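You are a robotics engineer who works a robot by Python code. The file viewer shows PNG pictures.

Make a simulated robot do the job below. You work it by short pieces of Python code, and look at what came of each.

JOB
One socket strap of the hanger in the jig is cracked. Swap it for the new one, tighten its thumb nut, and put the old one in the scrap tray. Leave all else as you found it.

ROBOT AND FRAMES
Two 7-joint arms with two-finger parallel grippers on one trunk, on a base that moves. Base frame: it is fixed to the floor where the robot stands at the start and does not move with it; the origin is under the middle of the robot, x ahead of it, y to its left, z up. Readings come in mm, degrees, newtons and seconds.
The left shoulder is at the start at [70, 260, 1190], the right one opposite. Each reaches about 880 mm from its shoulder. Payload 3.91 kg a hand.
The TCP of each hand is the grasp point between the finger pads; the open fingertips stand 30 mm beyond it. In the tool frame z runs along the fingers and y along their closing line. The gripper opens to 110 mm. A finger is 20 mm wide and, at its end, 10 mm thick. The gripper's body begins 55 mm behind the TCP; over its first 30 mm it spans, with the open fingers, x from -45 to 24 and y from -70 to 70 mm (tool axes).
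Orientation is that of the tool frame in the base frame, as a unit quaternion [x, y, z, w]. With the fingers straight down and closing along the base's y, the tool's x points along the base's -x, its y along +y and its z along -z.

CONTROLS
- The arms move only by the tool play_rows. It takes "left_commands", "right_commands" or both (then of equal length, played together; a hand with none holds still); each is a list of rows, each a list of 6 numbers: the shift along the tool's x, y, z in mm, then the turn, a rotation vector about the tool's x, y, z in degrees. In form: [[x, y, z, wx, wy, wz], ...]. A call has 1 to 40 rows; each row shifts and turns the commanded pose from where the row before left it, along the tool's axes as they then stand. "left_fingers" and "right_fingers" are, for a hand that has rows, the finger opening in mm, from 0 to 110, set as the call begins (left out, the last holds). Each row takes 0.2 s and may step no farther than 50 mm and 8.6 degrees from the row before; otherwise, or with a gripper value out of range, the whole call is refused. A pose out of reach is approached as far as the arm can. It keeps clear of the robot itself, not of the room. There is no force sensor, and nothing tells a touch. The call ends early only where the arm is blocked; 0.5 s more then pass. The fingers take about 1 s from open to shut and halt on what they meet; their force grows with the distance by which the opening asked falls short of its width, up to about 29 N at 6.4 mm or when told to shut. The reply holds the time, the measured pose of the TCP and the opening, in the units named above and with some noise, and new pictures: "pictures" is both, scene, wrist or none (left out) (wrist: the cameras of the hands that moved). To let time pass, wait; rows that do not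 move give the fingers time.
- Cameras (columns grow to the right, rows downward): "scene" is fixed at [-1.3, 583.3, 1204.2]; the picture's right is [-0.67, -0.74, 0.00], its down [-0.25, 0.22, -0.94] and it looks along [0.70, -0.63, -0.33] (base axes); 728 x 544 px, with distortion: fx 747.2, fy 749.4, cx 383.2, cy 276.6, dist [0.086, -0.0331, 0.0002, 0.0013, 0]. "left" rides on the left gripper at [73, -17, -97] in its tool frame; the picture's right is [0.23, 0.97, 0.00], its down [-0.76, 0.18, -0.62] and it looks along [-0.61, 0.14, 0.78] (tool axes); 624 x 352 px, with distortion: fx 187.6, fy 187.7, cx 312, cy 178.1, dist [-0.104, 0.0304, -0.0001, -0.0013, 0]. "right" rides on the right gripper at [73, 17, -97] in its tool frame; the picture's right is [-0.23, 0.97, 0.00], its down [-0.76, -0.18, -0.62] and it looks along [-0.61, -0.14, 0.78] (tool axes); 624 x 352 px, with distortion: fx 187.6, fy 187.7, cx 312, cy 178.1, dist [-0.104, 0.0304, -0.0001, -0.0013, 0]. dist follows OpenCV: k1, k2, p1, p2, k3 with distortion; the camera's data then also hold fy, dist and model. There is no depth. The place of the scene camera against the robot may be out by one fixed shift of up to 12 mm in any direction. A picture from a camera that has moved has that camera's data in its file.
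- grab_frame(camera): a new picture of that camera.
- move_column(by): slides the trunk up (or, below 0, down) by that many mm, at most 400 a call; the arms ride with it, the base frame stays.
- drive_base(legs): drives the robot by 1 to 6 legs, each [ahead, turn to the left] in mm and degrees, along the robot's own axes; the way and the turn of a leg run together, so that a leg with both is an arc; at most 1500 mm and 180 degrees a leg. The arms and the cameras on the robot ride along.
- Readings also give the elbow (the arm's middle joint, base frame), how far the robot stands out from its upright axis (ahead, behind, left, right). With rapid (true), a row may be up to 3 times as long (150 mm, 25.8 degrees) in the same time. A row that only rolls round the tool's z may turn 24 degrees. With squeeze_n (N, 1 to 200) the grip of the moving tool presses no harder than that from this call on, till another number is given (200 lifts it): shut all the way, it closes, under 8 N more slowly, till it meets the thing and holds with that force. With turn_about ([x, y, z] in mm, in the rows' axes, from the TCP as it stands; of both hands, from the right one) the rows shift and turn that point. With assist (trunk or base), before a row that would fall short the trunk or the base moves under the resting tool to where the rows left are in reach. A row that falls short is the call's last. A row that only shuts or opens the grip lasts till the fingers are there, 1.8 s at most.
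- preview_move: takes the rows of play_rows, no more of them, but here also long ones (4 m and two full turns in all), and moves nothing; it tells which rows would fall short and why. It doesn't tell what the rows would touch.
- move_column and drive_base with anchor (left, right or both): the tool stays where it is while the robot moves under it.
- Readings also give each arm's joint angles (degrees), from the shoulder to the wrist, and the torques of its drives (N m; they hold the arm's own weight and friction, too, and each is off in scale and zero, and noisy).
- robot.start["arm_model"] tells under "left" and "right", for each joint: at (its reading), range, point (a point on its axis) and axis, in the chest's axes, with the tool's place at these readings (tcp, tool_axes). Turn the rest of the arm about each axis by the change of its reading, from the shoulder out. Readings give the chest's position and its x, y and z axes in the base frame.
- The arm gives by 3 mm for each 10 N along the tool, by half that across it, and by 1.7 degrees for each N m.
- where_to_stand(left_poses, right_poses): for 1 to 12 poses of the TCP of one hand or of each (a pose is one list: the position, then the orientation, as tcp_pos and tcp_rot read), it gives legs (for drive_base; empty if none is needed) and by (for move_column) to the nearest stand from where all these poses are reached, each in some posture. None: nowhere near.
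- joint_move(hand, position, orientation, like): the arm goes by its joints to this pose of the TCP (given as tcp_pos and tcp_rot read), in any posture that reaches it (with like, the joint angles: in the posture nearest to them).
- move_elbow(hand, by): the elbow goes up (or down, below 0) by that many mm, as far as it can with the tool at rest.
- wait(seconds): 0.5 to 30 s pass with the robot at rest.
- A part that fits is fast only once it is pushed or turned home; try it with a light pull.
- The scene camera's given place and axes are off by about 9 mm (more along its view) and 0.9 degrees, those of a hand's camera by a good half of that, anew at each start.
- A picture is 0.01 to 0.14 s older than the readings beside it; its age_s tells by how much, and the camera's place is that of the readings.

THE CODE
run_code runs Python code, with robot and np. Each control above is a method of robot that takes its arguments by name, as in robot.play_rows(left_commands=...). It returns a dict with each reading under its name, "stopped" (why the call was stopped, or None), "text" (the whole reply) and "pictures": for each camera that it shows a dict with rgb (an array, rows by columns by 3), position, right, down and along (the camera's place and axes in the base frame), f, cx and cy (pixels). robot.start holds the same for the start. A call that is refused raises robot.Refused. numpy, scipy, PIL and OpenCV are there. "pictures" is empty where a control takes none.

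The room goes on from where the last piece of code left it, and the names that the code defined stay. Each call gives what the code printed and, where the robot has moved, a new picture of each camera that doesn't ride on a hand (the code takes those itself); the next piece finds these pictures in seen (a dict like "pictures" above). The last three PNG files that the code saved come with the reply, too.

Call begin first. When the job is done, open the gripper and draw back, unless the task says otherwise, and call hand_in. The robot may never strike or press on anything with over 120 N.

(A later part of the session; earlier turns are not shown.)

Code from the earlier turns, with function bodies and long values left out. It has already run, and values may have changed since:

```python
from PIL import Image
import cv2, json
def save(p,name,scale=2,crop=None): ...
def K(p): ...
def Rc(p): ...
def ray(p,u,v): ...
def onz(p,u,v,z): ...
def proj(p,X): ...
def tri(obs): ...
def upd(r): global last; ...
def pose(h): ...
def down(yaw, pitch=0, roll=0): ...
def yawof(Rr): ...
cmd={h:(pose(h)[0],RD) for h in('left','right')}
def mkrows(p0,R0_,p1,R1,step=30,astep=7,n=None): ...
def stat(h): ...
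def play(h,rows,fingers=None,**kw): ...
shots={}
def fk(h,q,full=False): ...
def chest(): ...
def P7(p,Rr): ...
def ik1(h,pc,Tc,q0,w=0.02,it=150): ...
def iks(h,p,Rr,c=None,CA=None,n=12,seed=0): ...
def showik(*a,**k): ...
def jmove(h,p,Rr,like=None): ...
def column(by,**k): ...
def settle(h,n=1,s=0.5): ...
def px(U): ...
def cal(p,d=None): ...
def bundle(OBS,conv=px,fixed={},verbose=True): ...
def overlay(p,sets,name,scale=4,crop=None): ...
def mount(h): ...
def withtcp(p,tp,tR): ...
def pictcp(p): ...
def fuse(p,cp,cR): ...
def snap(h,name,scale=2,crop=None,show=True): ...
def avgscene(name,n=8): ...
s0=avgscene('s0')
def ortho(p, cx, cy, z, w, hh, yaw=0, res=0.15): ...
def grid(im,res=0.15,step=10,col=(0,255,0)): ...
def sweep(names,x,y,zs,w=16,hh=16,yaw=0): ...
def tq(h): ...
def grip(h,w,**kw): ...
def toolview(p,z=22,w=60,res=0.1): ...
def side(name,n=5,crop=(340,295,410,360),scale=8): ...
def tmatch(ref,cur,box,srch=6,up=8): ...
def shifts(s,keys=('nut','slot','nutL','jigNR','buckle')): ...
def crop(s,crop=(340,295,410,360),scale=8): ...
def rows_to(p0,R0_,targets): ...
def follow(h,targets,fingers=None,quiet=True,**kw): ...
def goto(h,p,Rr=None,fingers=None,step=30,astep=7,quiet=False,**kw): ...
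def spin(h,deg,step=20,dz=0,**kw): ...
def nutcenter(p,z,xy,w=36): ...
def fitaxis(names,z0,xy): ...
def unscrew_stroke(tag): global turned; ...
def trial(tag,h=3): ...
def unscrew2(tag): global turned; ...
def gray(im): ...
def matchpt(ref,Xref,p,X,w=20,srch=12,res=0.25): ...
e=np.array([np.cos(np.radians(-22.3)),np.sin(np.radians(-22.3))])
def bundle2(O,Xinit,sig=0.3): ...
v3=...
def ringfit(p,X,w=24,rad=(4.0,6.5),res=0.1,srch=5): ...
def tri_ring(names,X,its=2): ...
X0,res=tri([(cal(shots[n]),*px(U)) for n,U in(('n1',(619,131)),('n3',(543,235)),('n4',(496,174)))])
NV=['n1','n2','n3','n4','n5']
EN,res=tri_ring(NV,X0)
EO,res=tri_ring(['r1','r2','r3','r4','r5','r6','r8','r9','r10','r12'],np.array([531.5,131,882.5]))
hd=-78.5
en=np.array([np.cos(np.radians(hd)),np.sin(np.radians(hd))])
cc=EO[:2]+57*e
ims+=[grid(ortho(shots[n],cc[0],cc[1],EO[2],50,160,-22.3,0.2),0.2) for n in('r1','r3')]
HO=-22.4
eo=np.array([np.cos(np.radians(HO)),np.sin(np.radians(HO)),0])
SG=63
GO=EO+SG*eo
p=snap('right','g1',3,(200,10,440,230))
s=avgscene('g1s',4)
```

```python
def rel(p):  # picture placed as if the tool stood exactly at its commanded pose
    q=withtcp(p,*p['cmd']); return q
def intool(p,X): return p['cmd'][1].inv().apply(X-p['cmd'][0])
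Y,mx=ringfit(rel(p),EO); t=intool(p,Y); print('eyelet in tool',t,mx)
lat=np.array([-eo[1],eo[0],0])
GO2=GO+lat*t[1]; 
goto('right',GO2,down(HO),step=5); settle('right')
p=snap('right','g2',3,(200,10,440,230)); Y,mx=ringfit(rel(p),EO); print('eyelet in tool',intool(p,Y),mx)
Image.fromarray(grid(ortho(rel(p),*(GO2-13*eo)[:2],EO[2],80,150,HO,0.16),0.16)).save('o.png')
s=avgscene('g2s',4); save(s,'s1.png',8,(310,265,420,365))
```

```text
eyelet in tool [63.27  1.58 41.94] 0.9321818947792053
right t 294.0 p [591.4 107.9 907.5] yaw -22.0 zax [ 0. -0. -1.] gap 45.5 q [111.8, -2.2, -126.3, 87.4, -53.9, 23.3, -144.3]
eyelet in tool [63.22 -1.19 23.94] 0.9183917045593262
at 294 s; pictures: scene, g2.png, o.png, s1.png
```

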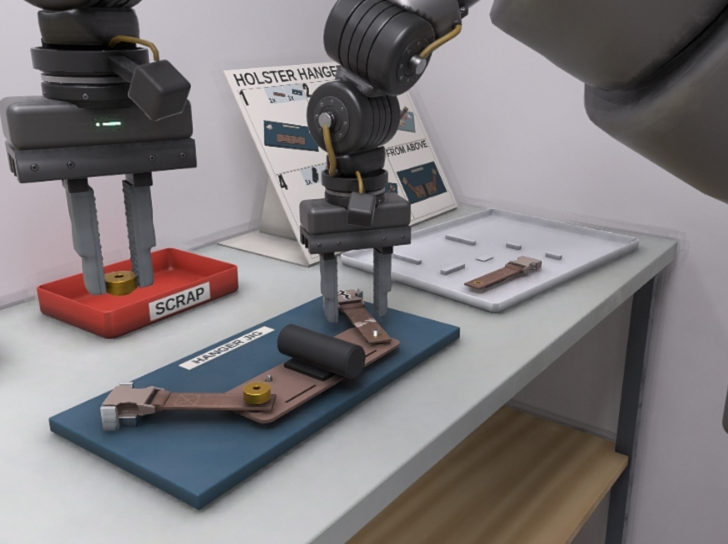

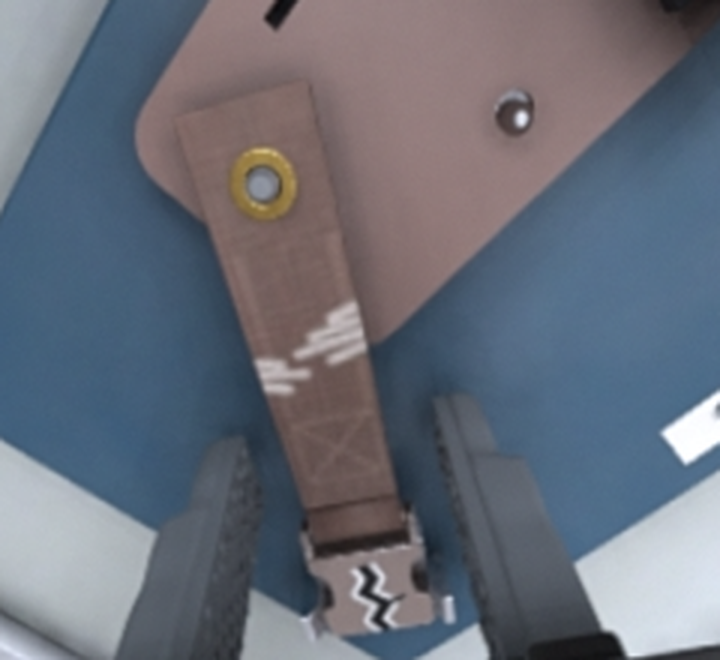

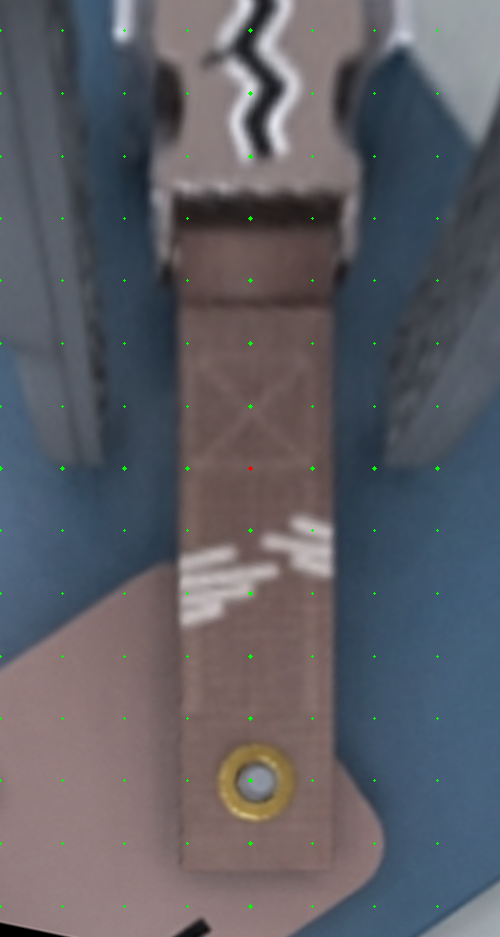

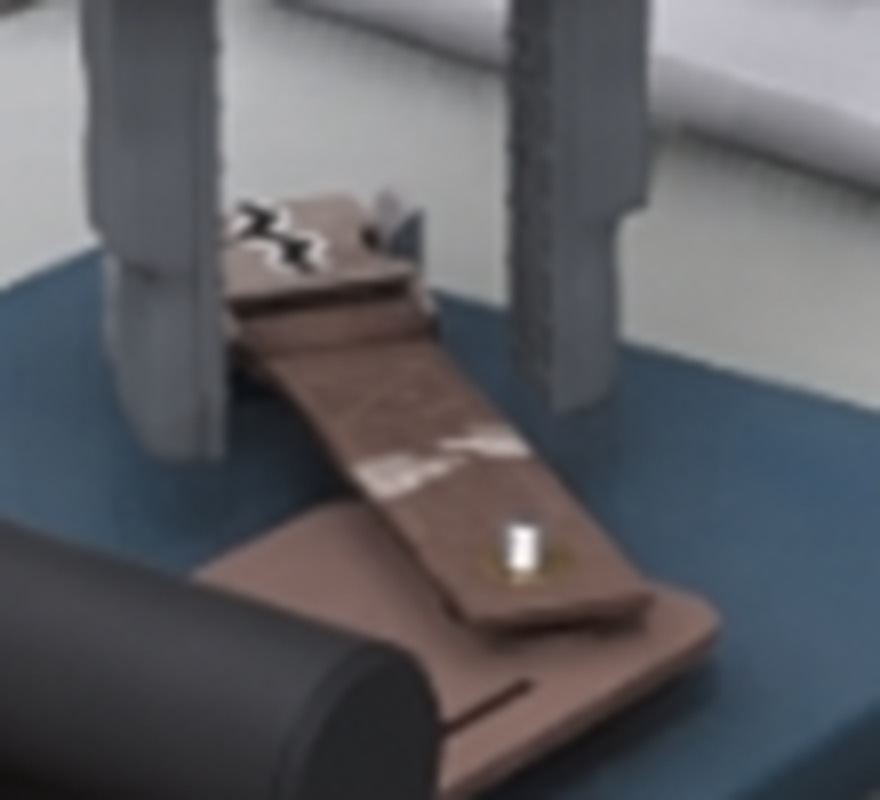

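```python
def nudge(h,dt):  # shift in tool axes
    p0,R0_=cmd[h]; return goto(h,p0+R0_.apply(dt),quiet=True)
def eye_in_tool(name,tz=24,guess=(63,0)):
    p=snap('right',name,show=False); X=p['cmd'][0]+p['cmd'][1].apply([guess[0],guess[1],tz]); Y,mx=ringfit(rel(p),X); return intool(p,Y),mx
for i in range(5):
    t,mx=eye_in_tool('g3'); print(t,mx)
    if abs(t[1])<0.45: break
    nudge('right',[0,0.6*t[1],0]); settle('right')
print('gap',grip('right',0)); settle('right'); stat('right')
print(eye_in_tool('g4')); p=shots['g4']; save(p,'g4.png',3,(200,10,440,230))
s=avgscene('g4s',4); save(s,'s1.png',8,(310,265,420,365)); print(shifts(s,('slot','nutL','buckle')))
```

```text
[63.17 -1.15 24.  ] 0.919182538986206
[63.05 -0.67 24.  ] 0.9268985986709595
[62.78 -0.02 24.  ] 0.9270228743553162
gap 24.0
right t 297.8 p [591.6 106.  907.7] yaw -22.1 zax [ 0. -0. -1.] gap 24.0 q [111.8, -2.1, -126.3, 87.6, -53.9, 23.2, -144.2]
(array([62.85,  0.17, 24.  ]), 0.9246791005134583)
{'slot': [-0.12, 0.62, 0.98], 'nutL': [-1.0, 0.12, 0.99], 'buckle': [3.5, 5.0, 0.33]}
at 298 s; pictures: scene, g4.png, s1.png
```

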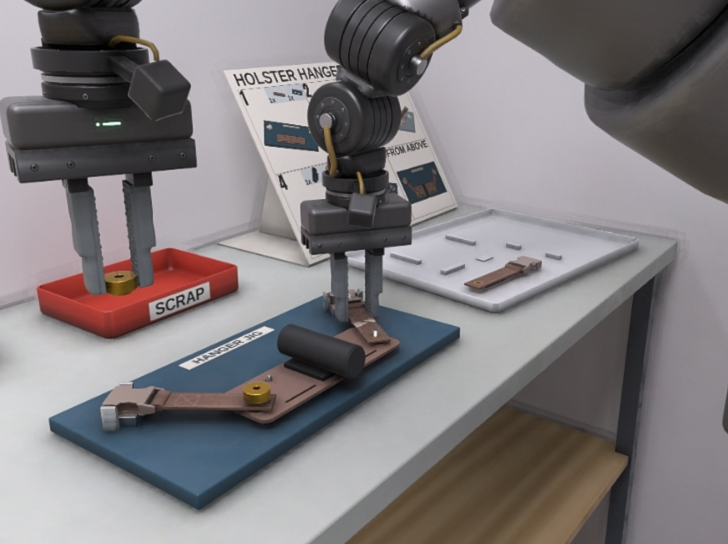

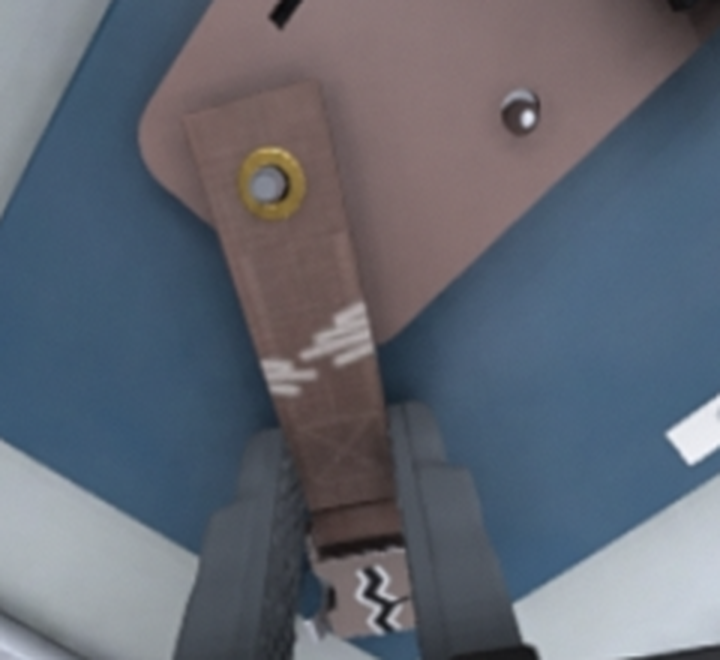

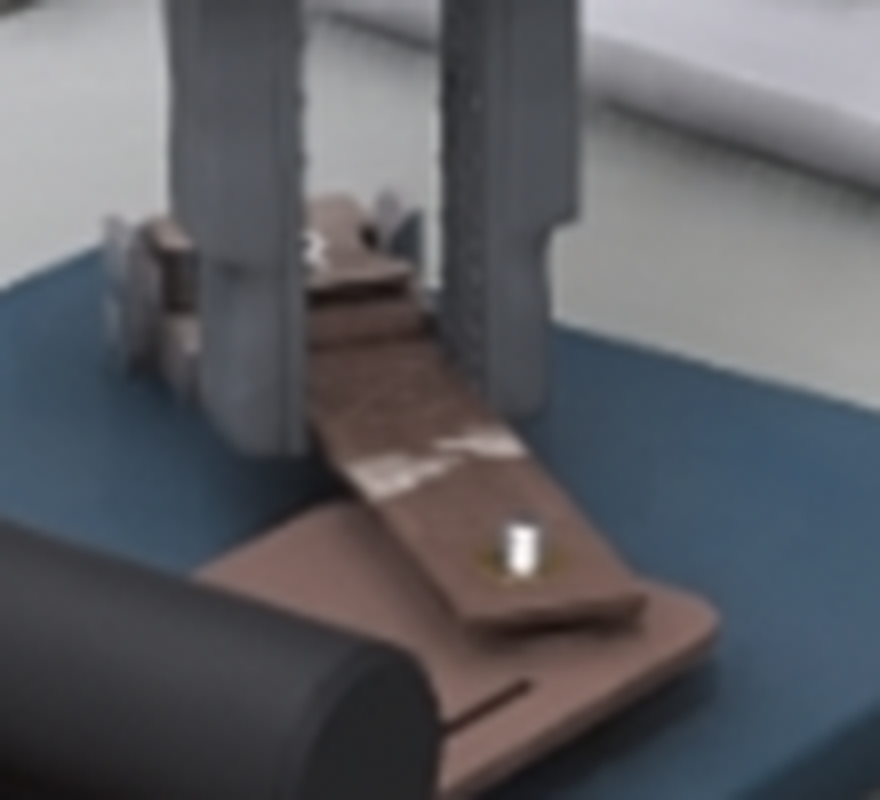

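```python
nudge('right',[0,-0.3,0]); GREF=(cmd['right'][0].copy(),cmd['right'][1]); print(GREF[0])
ims=[];ims2=[]
for i,dz in enumerate((3,3,4,8)):
    nudge('right',[0,0,-dz]); settle('right')
    t,mx=eye_in_tool('h%d'%i); s=avgscene('hs%d'%i,3); sh=shifts(s,('slot','nutL')); print(cmd['right'][0][2],t,mx,sh)
    ims.append(crop(s,(340,290,410,360),4)); ims2.append(crop(shots['h%d'%i],(255,35,325,105),4))
    if sh['slot'][1]<-1.0: print('plate lifts'); break
Image.fromarray(np.vstack([np.hstack(ims),np.hstack(ims2)])).save('o.png')
```

```text
[590.49 106.72 907.25]
910.2535470727519 [62.93  0.35 24.  ] 0.9213770627975464 {'slot': [-0.12, 0.62, 0.96], 'nutL': [-1.0, 0.12, 0.99]}
913.2535461644143 [62.93  0.35 24.  ] 0.8927037119865417 {'slot': [-0.12, 0.62, 0.96], 'nutL': [-1.0, 0.12, 0.99]}
917.2535449532975 [62.93  0.35 24.  ] 0.9106338024139404 {'slot': [-0.12, 0.62, 0.95], 'nutL': [-1.0, 0.12, 0.99]}
925.2535425310639 [62.93  0.35 24.  ] 0.9078245162963867 {'slot': [-0.12, 0.62, 0.93], 'nutL': [-1.0, 0.12, 0.99]}
at 303 s; pictures: scene, o.png
```

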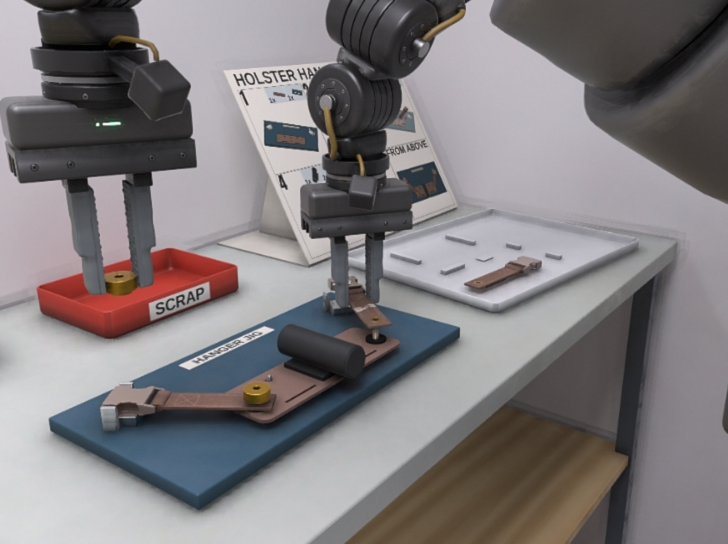

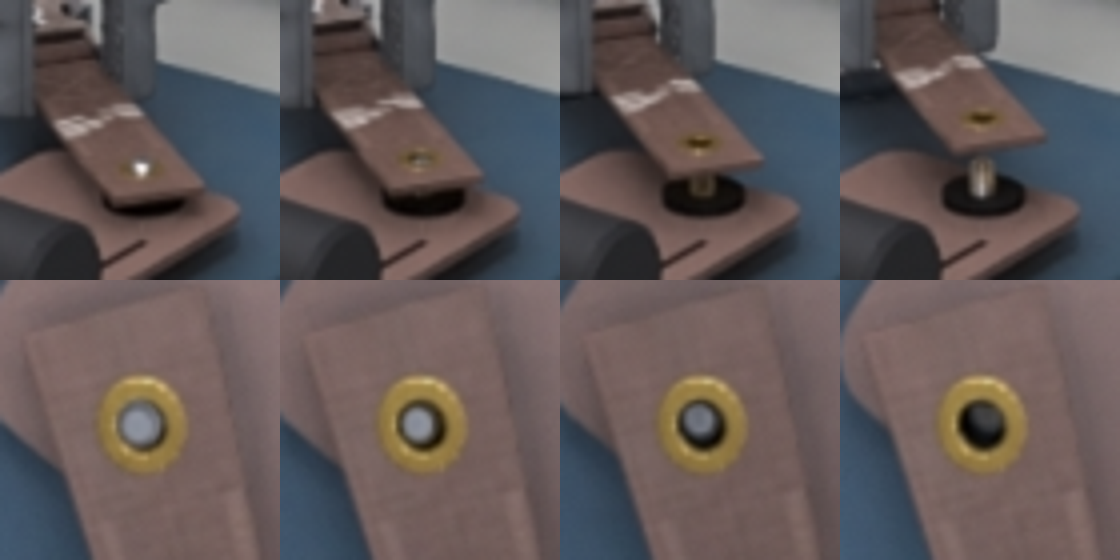

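```python
goto('right',[GREF[0][0],GREF[0][1],975],step=15,quiet=True)
goto('right',[625,-7,975],down(-90),quiet=True)
goto('right',[625,-7,975],down(-170),quiet=True)
goto('right',[625,-7,905],step=15); settle('right')
p=snap('right','k1')
Image.fromarray(grid(ortho(p,625,-7,858,160,200,-170,0.25),0.25)).save('o.png')
```

```text
right t 310.6 p [624.9  -8.6 907. ] yaw -169.6 zax [-0. -0. -1.] gap 24.0 q [107.5, 16.7, -118.7, 95.0, -65.2, 14.9, -9.7]
at 311 s; pictures: scene, k1.png, o.png
```

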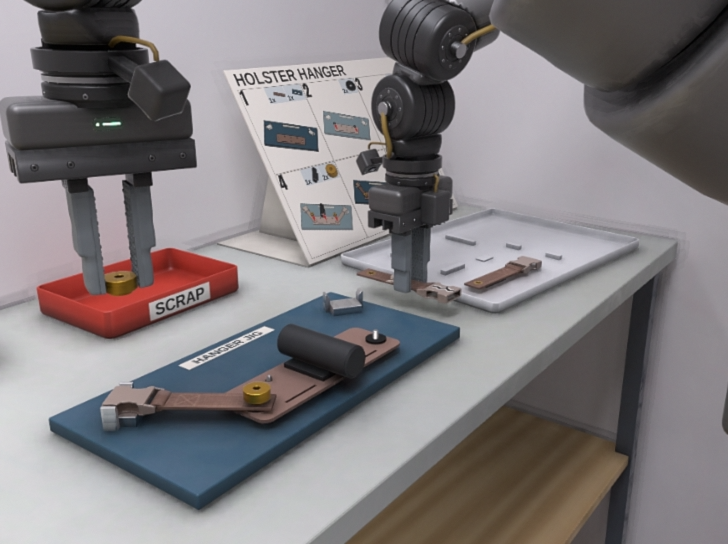

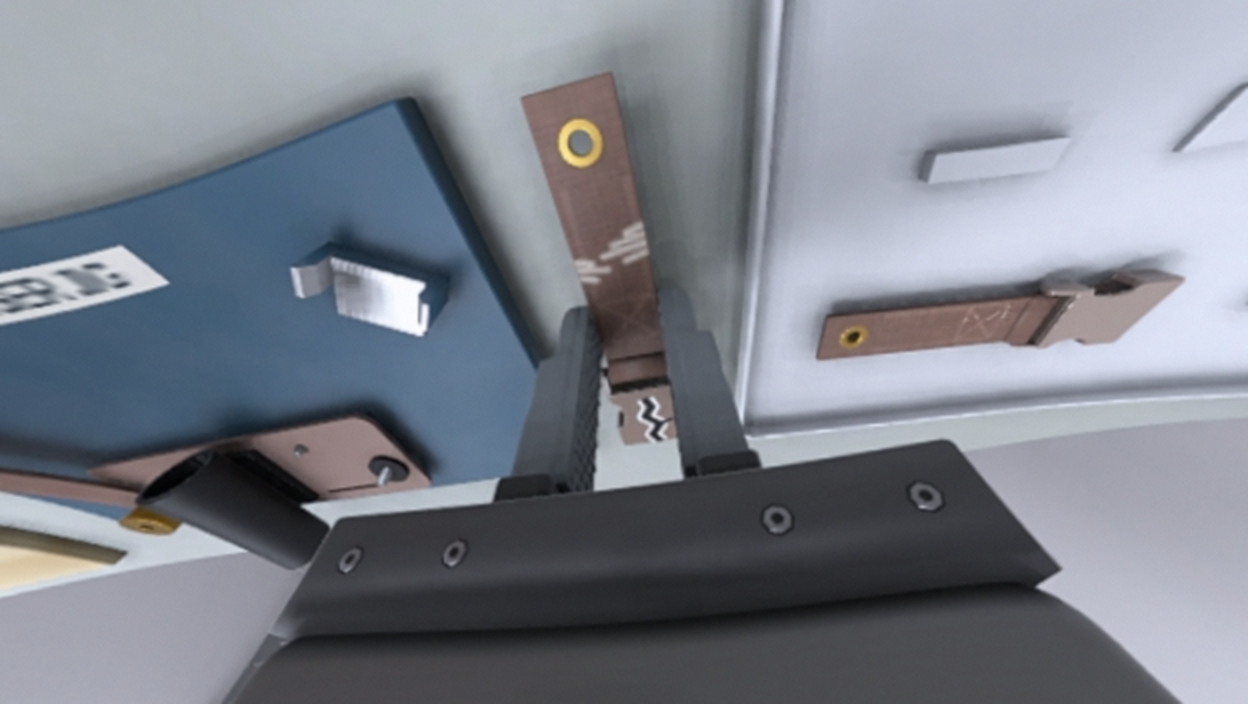

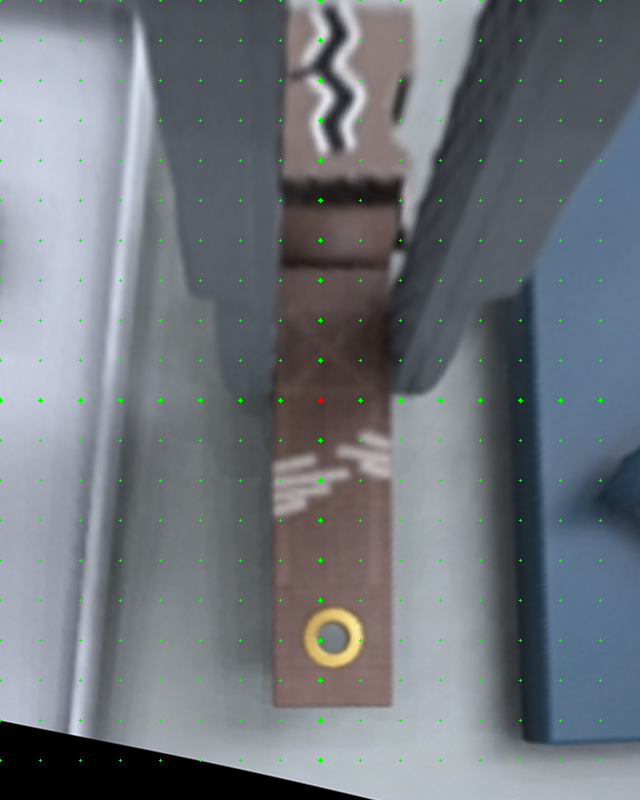

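```python
goto('right',[625,-7,888],step=6,quiet=True); goto('right',[625,-7,883.3],step=2); settle('right'); print(tq('right'),eye_in_tool('k2'))
s=avgscene('k2s',4); a=crop(s,(345,265,475,335),6)
grip('right',42); settle('right'); print(eye_in_tool('k3'))
goto('right',[625,-7,950],step=12); settle('right'); p=snap('right','k4')
s=avgscene('k4s',4); Image.fromarray(np.vstack([a,crop(s,(345,265,475,335),6)])).save('s1.png')
```

```text
right t 313.2 p [626.5  -8.  883.3] yaw -169.6 zax [-0. -0. -1.] gap 24.0 q [105.0, 16.2, -119.4, 93.7, -64.1, 13.0, -10.4]
[23.48  0.62  7.11 -2.28 -0.09  0.    0.05] (array([62.77,  0.16, 24.  ]), 0.9178932905197144)
(array([64.12, -0.01, 24.  ]), 0.8639793395996094)
right t 316.4 p [626.8  -6.7 951.7] yaw -169.8 zax [ 0.   -0.01 -1.  ] gap 41.8 q [112.3, 16.6, -117.5, 95.2, -67.6, 19.4, -9.6]
at 317 s; pictures: scene, k4.png, s1.png
```

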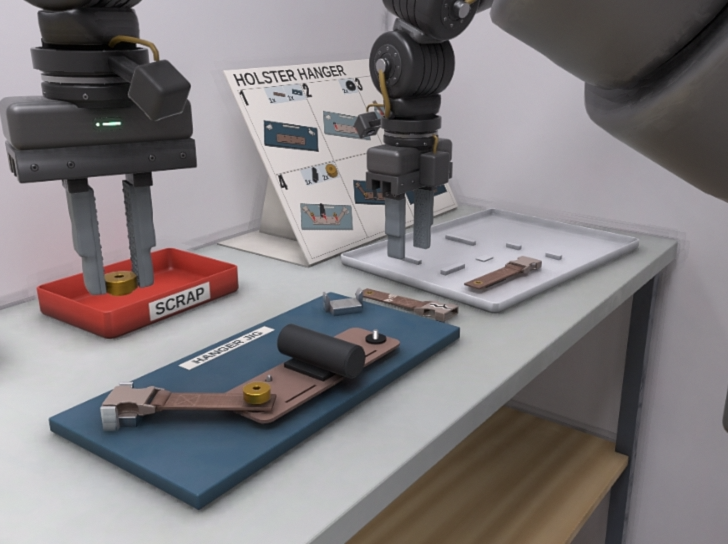

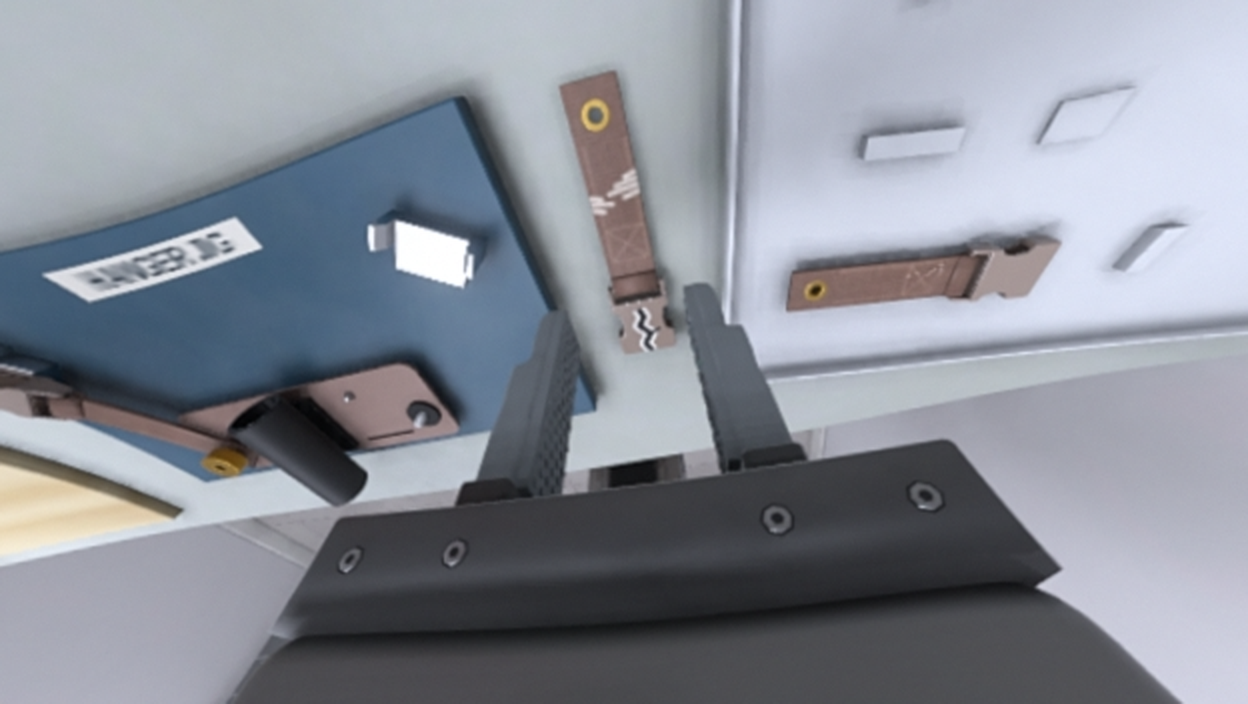

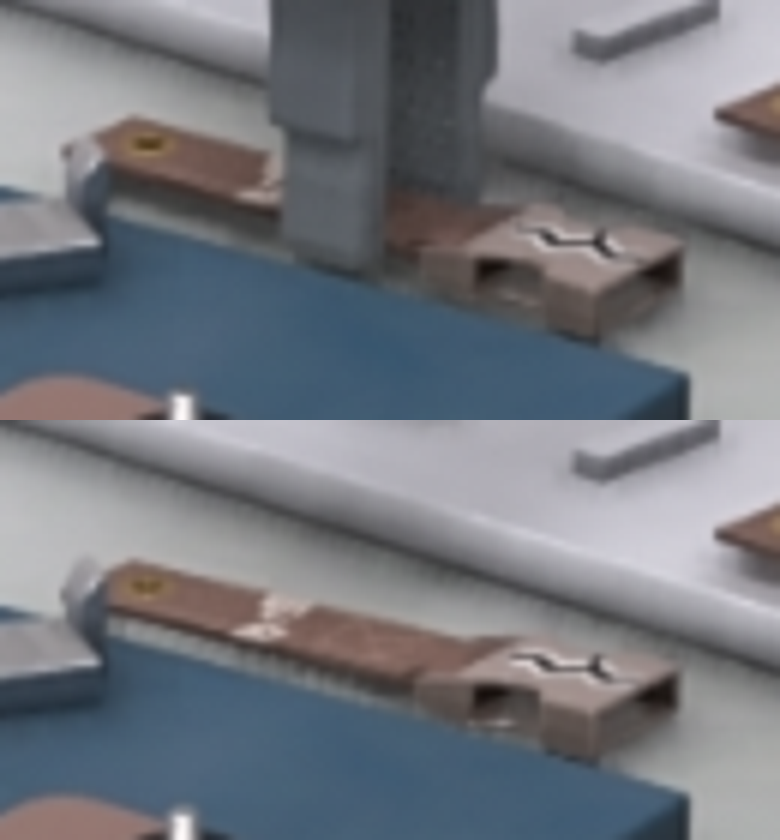

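```python
HN=-84.2; en=np.array([np.cos(np.radians(HN)),np.sin(np.radians(HN)),0]); GN=EN+SG*en; GN[2]=886.4
goto('right',[GN[0],GN[1],950],down(HN),fingers=46)
goto('right',GN+[0,0,16],step=12); settle('right')
print(eye_in_tool('m1',40)); p=shots['m1']
a=grid(ortho(rel(p),*(GN-13*en)[:2],EN[2],80,150,HN,0.16),0.16)
goto('right',GN+[0,0,4],step=4); settle('right')
print(eye_in_tool('m2',28)); p=shots['m2']
Image.fromarray(np.hstack([a,grid(ortho(rel(p),*(GN-13*en)[:2],EN[2],80,150,HN,0.16),0.16)])).save('o.png')
s=avgscene('m2s',4); save(s,'s1.png',8,(450,225,560,305))
```

```text
right t 320.0 p [ 612.  -171.7  951.3] yaw -83.8 zax [-0. -0. -1.] gap 45.9 q [118.9, 39.5, -125.0, 111.7, -67.7, 14.7, -104.3]
right t 321.3 p [ 610.4 -171.9  902.7] yaw -84.0 zax [-0.   -0.01 -1.  ] gap 45.9 q [112.8, 39.3, -125.9, 111.0, -64.8, 9.1, -104.3]
(array([62.33, -0.37, 40.  ]), 0.9262394309043884)
right t 322.8 p [ 610.7 -171.5  890.6] yaw -84.0 zax [-0.   -0.01 -1.  ] gap 45.9 q [111.2, 39.2, -126.1, 110.3, -64.0, 7.9, -104.8]
(array([62.41, -1.16, 28.  ]), 0.9349726438522339)
at 323 s; pictures: scene, o.png, s1.png
```

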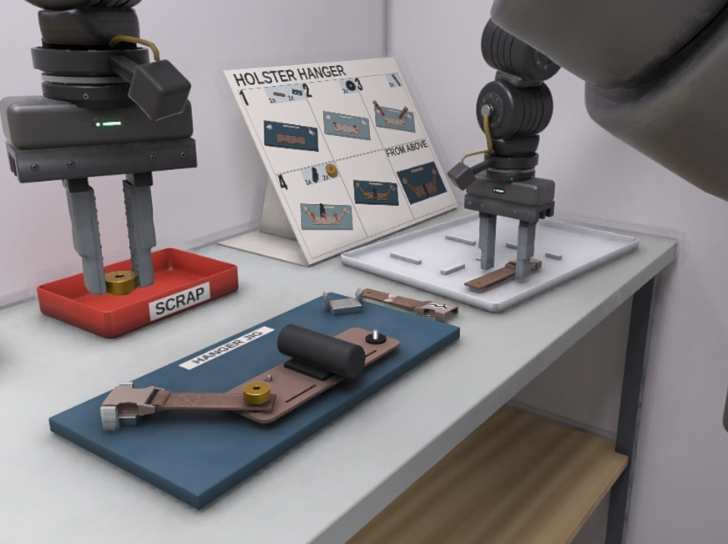

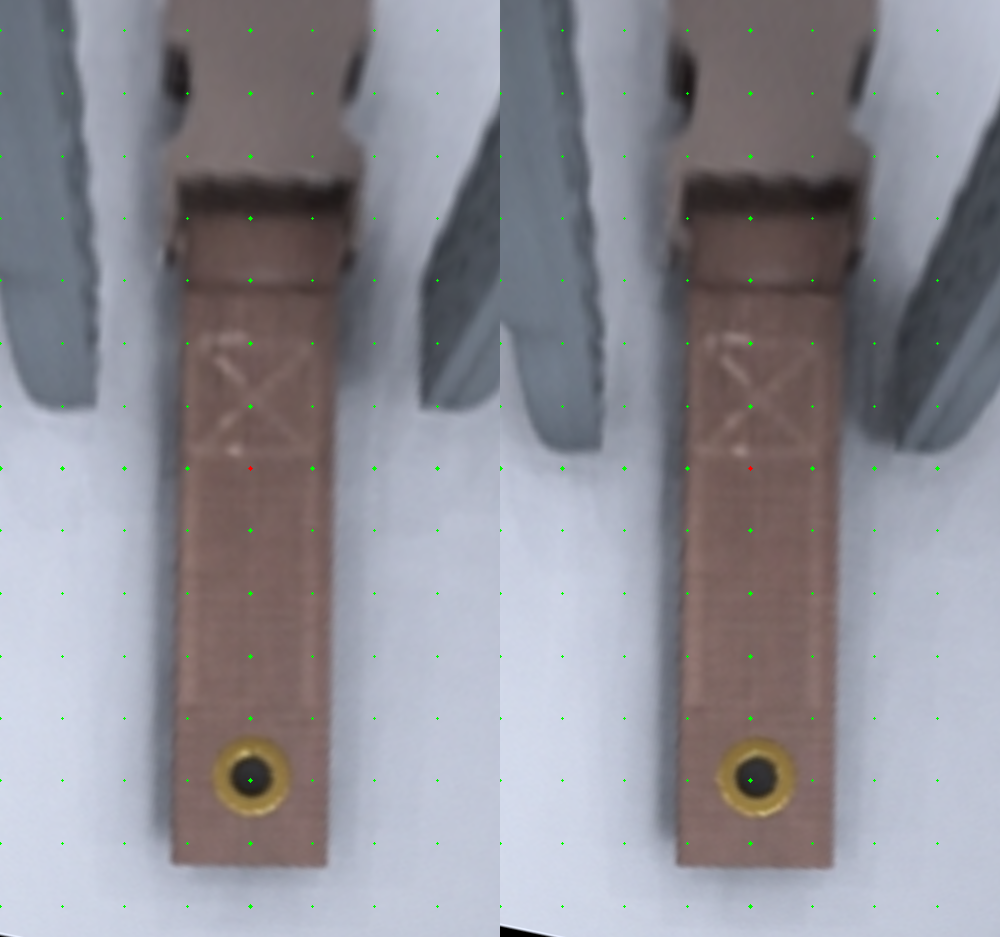

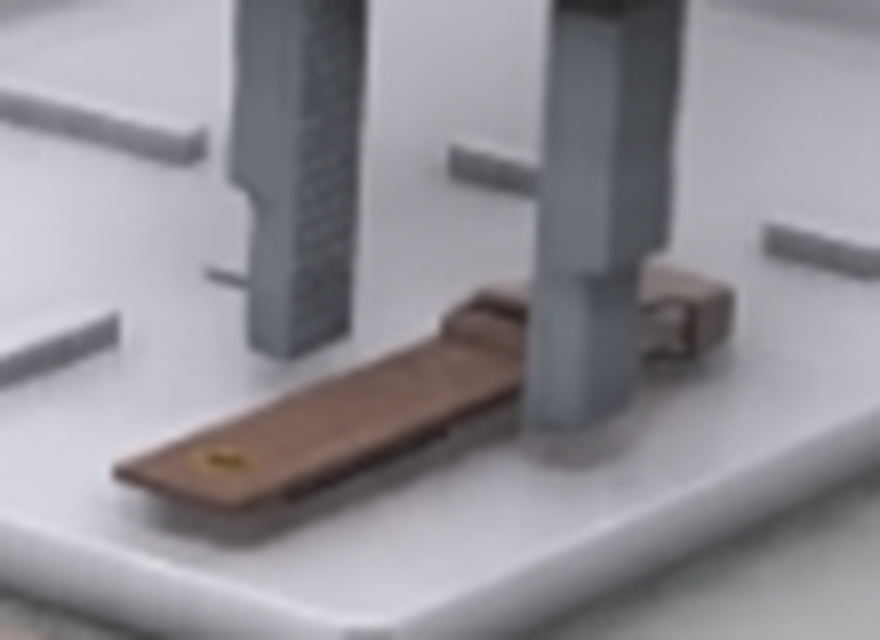

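```python
HN=-85.0
p0,R0_=cmd['right']; g=p0+R0_.apply([-0.4,-1.8,0]); g[2]=887.4
goto('right',g,down(HN),step=2); settle('right'); print(eye_in_tool('m3',24.5))
print('gap',grip('right',0)); settle('right'); print(eye_in_tool('m4',24))
nudge('right',[0,0,-5]); nudge('right',[0,0,-10]); goto('right',cmd['right'][0]+[0,0,30],step=12); settle('right'); print(eye_in_tool('m5',24))
def tview(p,tz=24,res=0.16):
    cp,cR=p['cmd']; X=cp+cR.apply([13,0,tz]); return grid(ortho(rel(p),*X,70,150,yawof(cR),res),res)
Image.fromarray(np.hstack([tview(shots[k]) for k in('m4','m5','h3')])).save('o.png')
s=avgscene('m5s',4); save(s,'s1.png',7,(440,200,570,305))
```

```text
right t 324.0 p [ 608.6 -172.8  889.2] yaw -84.6 zax [-0. -0. -1.] gap 45.9 q [110.9, 39.4, -126.1, 110.8, -63.9, 7.4, -104.1]
(array([63.26,  0.42, 24.5 ]), 0.9269880056381226)
gap 23.6
(array([63.86,  0.48, 24.  ]), 0.9221535325050354)
right t 328.0 p [ 609.9 -171.3  933.4] yaw -84.6 zax [-0. -0. -1.] gap 23.6 q [116.0, 39.9, -124.1, 111.8, -67.6, 12.3, -103.7]
(array([63.86,  0.48, 24.  ]), 0.9368857741355896)
at 329 s; pictures: scene, o.png, s1.png
```

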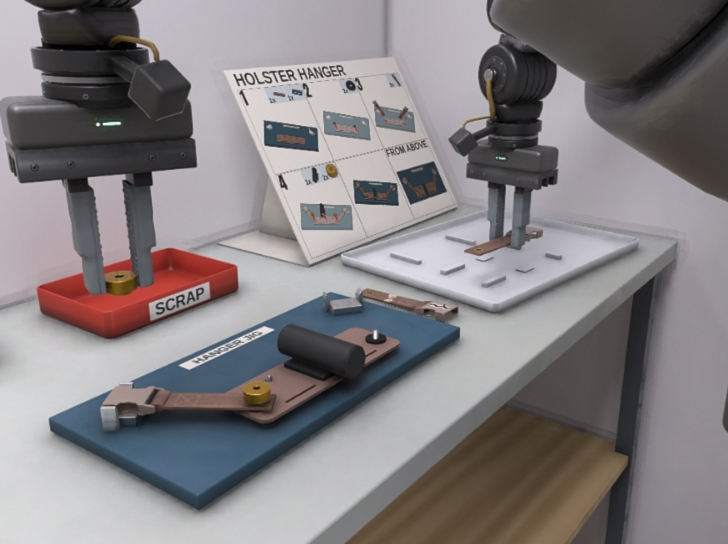

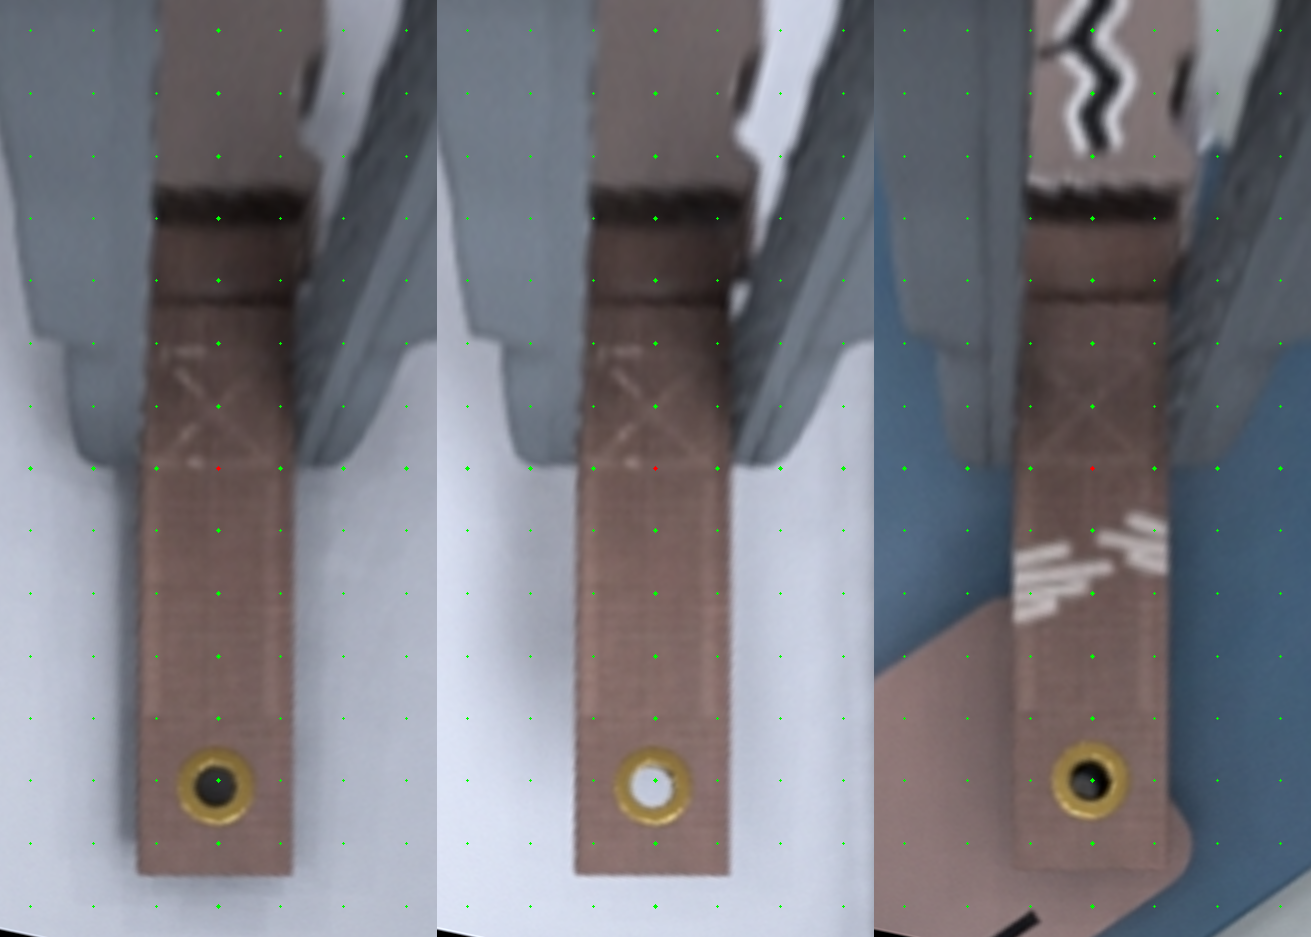

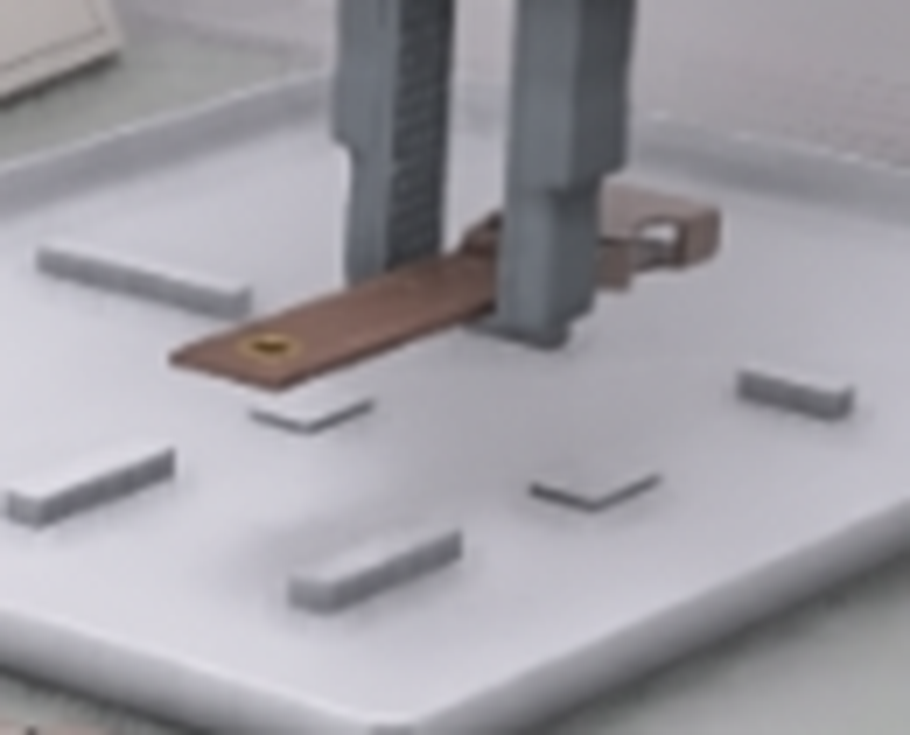

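```python
goto('right',[610,-170,975],quiet=True)
GP=GREF[0]+GREF[1].apply([-1.1,-0.3,0])
goto('right',[GP[0],GP[1],975],GREF[1])
goto('right',[GP[0],GP[1],930],step=15,quiet=True)
goto('right',[GP[0],GP[1],918],step=4); settle('right')
print(eye_in_tool('p1',24)); p=shots['p1']
CAMT=intool(p,cal(rel(p))['position']); print('cam in tool',CAMT)
def avgsnap(h,name,n=4):
    ps=[snap(h,name,show=False) for i in range(n)]; p=ps[-1]; p['rgb']=np.mean([q['rgb'] for q in ps],0).round().astype(np.uint8); shots[name]=p; return p
def eyeview(p,t,w=20,res=0.05):
    cp,cR=p['cmd']; X=cp+cR.apply(t); return grid(ortho(rel(p),*X,w,w,yawof(cR),res),res,step=2)
p=avgsnap('right','p1')
Image.fromarray(np.hstack([eyeview(p,[63.86,0.48,24]),eyeview(shots['h2'],[62.93,0.35,24]),eyeview(shots['h1'],[62.93,0.35,24])])).save('o.png')
s=avgscene('p1s',4); Image.fromarray(np.hstack([crop(s,(320,275,410,360),7),crop(shots['hs2'],(320,275,410,360),7)])).save('s1.png')
```

```text
right t 332.1 p [592.5 104.7 977. ] yaw -22.3 zax [ 0.  0. -1.] gap 23.6 q [116.4, 0.3, -118.9, 87.4, -62.5, 27.6, -147.4]
right t 334.0 p [590.9 104.8 919.2] yaw -22.3 zax [ 0. -0. -1.] gap 23.6 q [110.4, -0.4, -121.1, 87.0, -59.9, 21.9, -146.7]
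(array([63.77,  0.55, 24.  ]), 0.9197254180908203)
cam in tool [ 76.88  15.24 -90.38]
at 335 s; pictures: scene, o.png, s1.png
```

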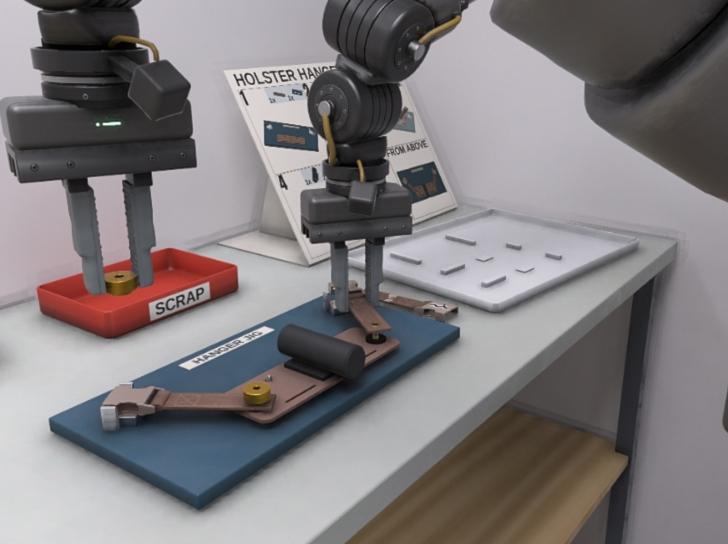

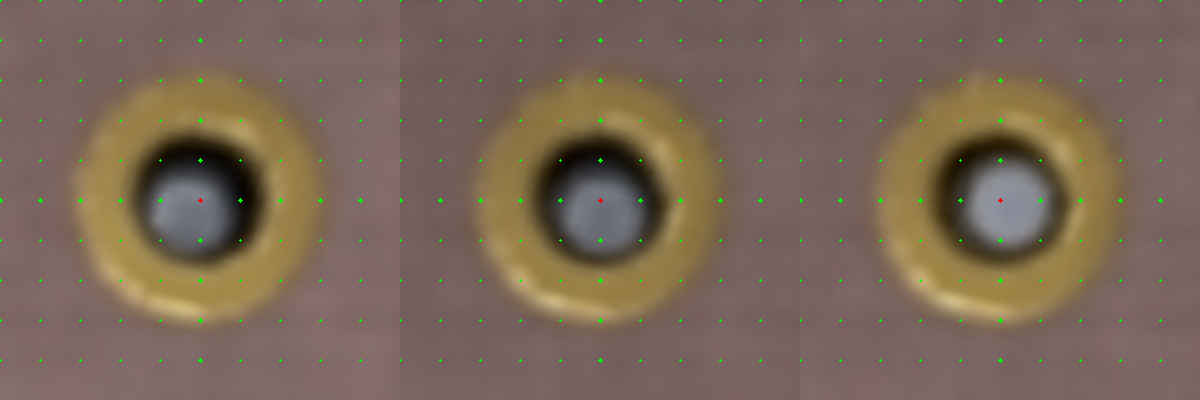

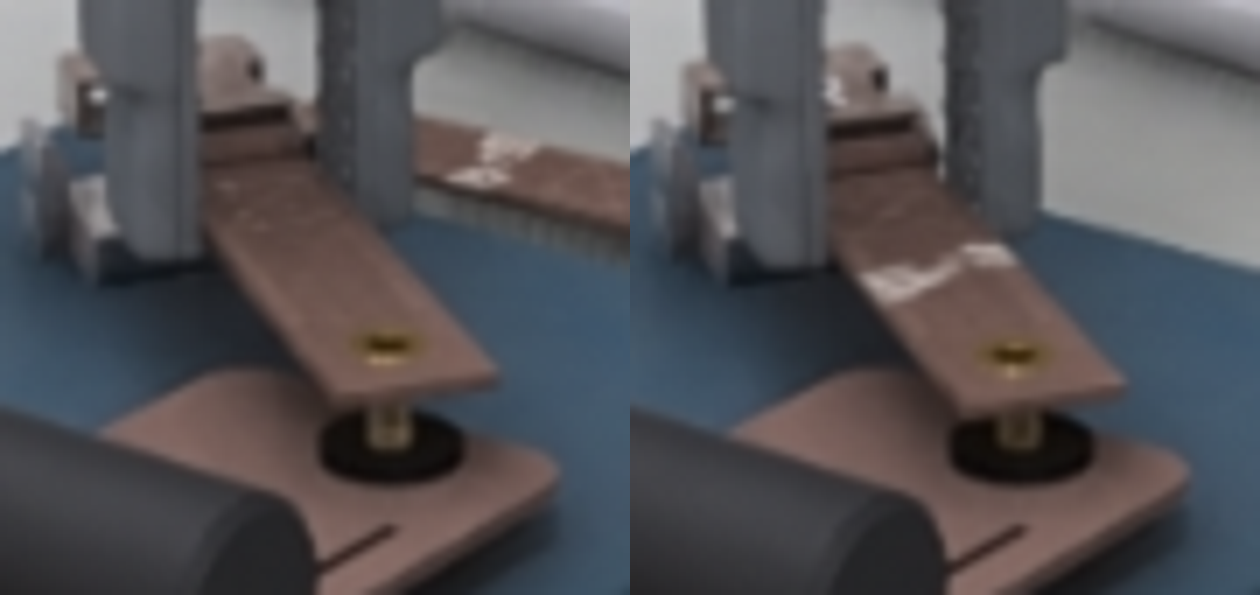

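```python
ims=[];ims2=[]
for i,z in enumerate((915,912.5,910)):
    goto('right',[GP[0],GP[1],z],step=1.5,quiet=True); settle('right')
    t,mx=eye_in_tool('q%d'%i); p=avgsnap('right','q%d'%i,3); s=avgscene('qs%d'%i,3); print(z,t,shifts(s,('slot','nutL')),tq('right')[:4])
    ims.append(eyeview(p,[63.86,0.48,24])); ims2.append(crop(s,(325,280,405,360),5))
    if abs(t[0]-63.8)>0.4: break
Image.fromarray(np.vstack([np.hstack(ims),np.hstack(ims2)])).save('o.png')
```

```text
915 [63.73  0.46 24.  ] {'slot': [-0.12, 0.62, 0.95], 'nutL': [-1.0, 0.12, 0.99]} [23.44  3.33  6.1  -3.26]
912.5 [63.73  0.46 24.  ] {'slot': [-0.38, 0.75, 0.96], 'nutL': [-1.0, 0.12, 0.99]} [23.39  1.86  6.36 -3.06]
910 [63.86  0.51 24.  ] {'slot': [-0.38, 0.75, 0.96], 'nutL': [-1.0, 0.12, 0.99]} [22.99  1.93  6.05 -3.02]
at 339 s; pictures: scene, o.png
```

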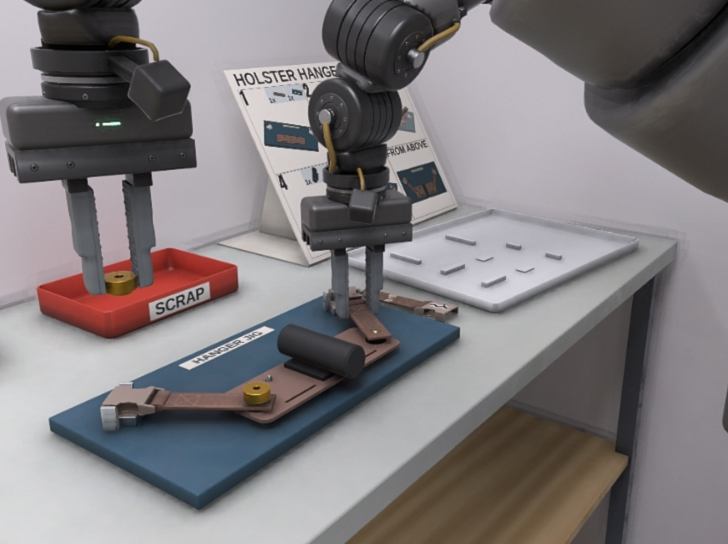

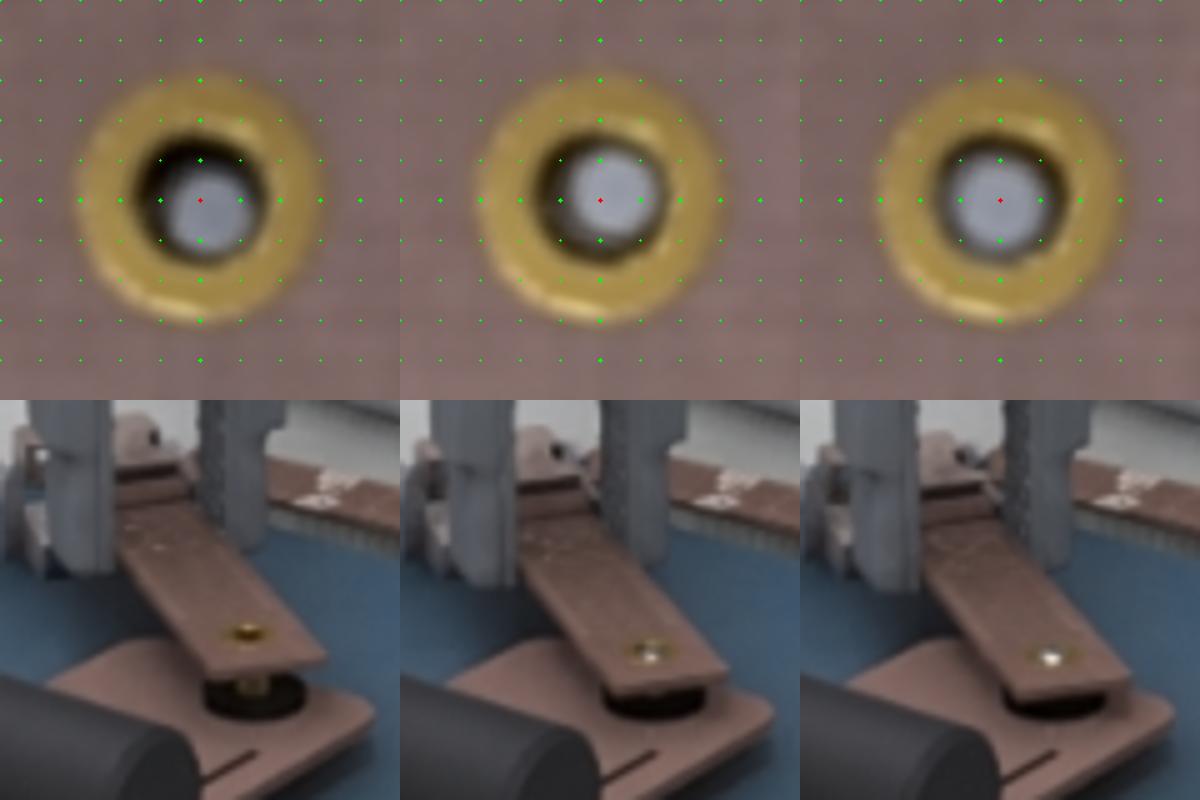

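```python
ims=[];ims2=[]
for i,z in enumerate((908,906.3)):
    goto('right',[GP[0],GP[1],z],step=1,quiet=True); settle('right')
    t,mx=eye_in_tool('q%d'%i); p=avgsnap('right','q%d'%i,3); s=avgscene('qs%d'%i,3); print(z,t,shifts(s,('slot','nutL')),tq('right')[:4])
    ims.append(eyeview(p,[63.86,0.48,24])); ims2.append(crop(s,(325,280,405,360),5))
ims.append(eyeview(shots['g4'],[62.93,0.35,24])); ims2.append(crop(shots['g4s'],(325,280,405,360),5))
Image.fromarray(np.vstack([np.hstack(ims),np.hstack(ims2)])).save('o.png')
```

```text
908 [63.82  0.42 24.  ] {'slot': [-0.38, 0.75, 0.96], 'nutL': [-1.0, 0.12, 0.99]} [23.35  2.78  6.45 -2.81]
906.3 [63.84  0.19 24.  ] {'slot': [-0.25, 0.62, 0.97], 'nutL': [-1.0, 0.12, 0.99]} [23.27  2.73  6.05 -3.17]
at 341 s; pictures: scene, o.png
```

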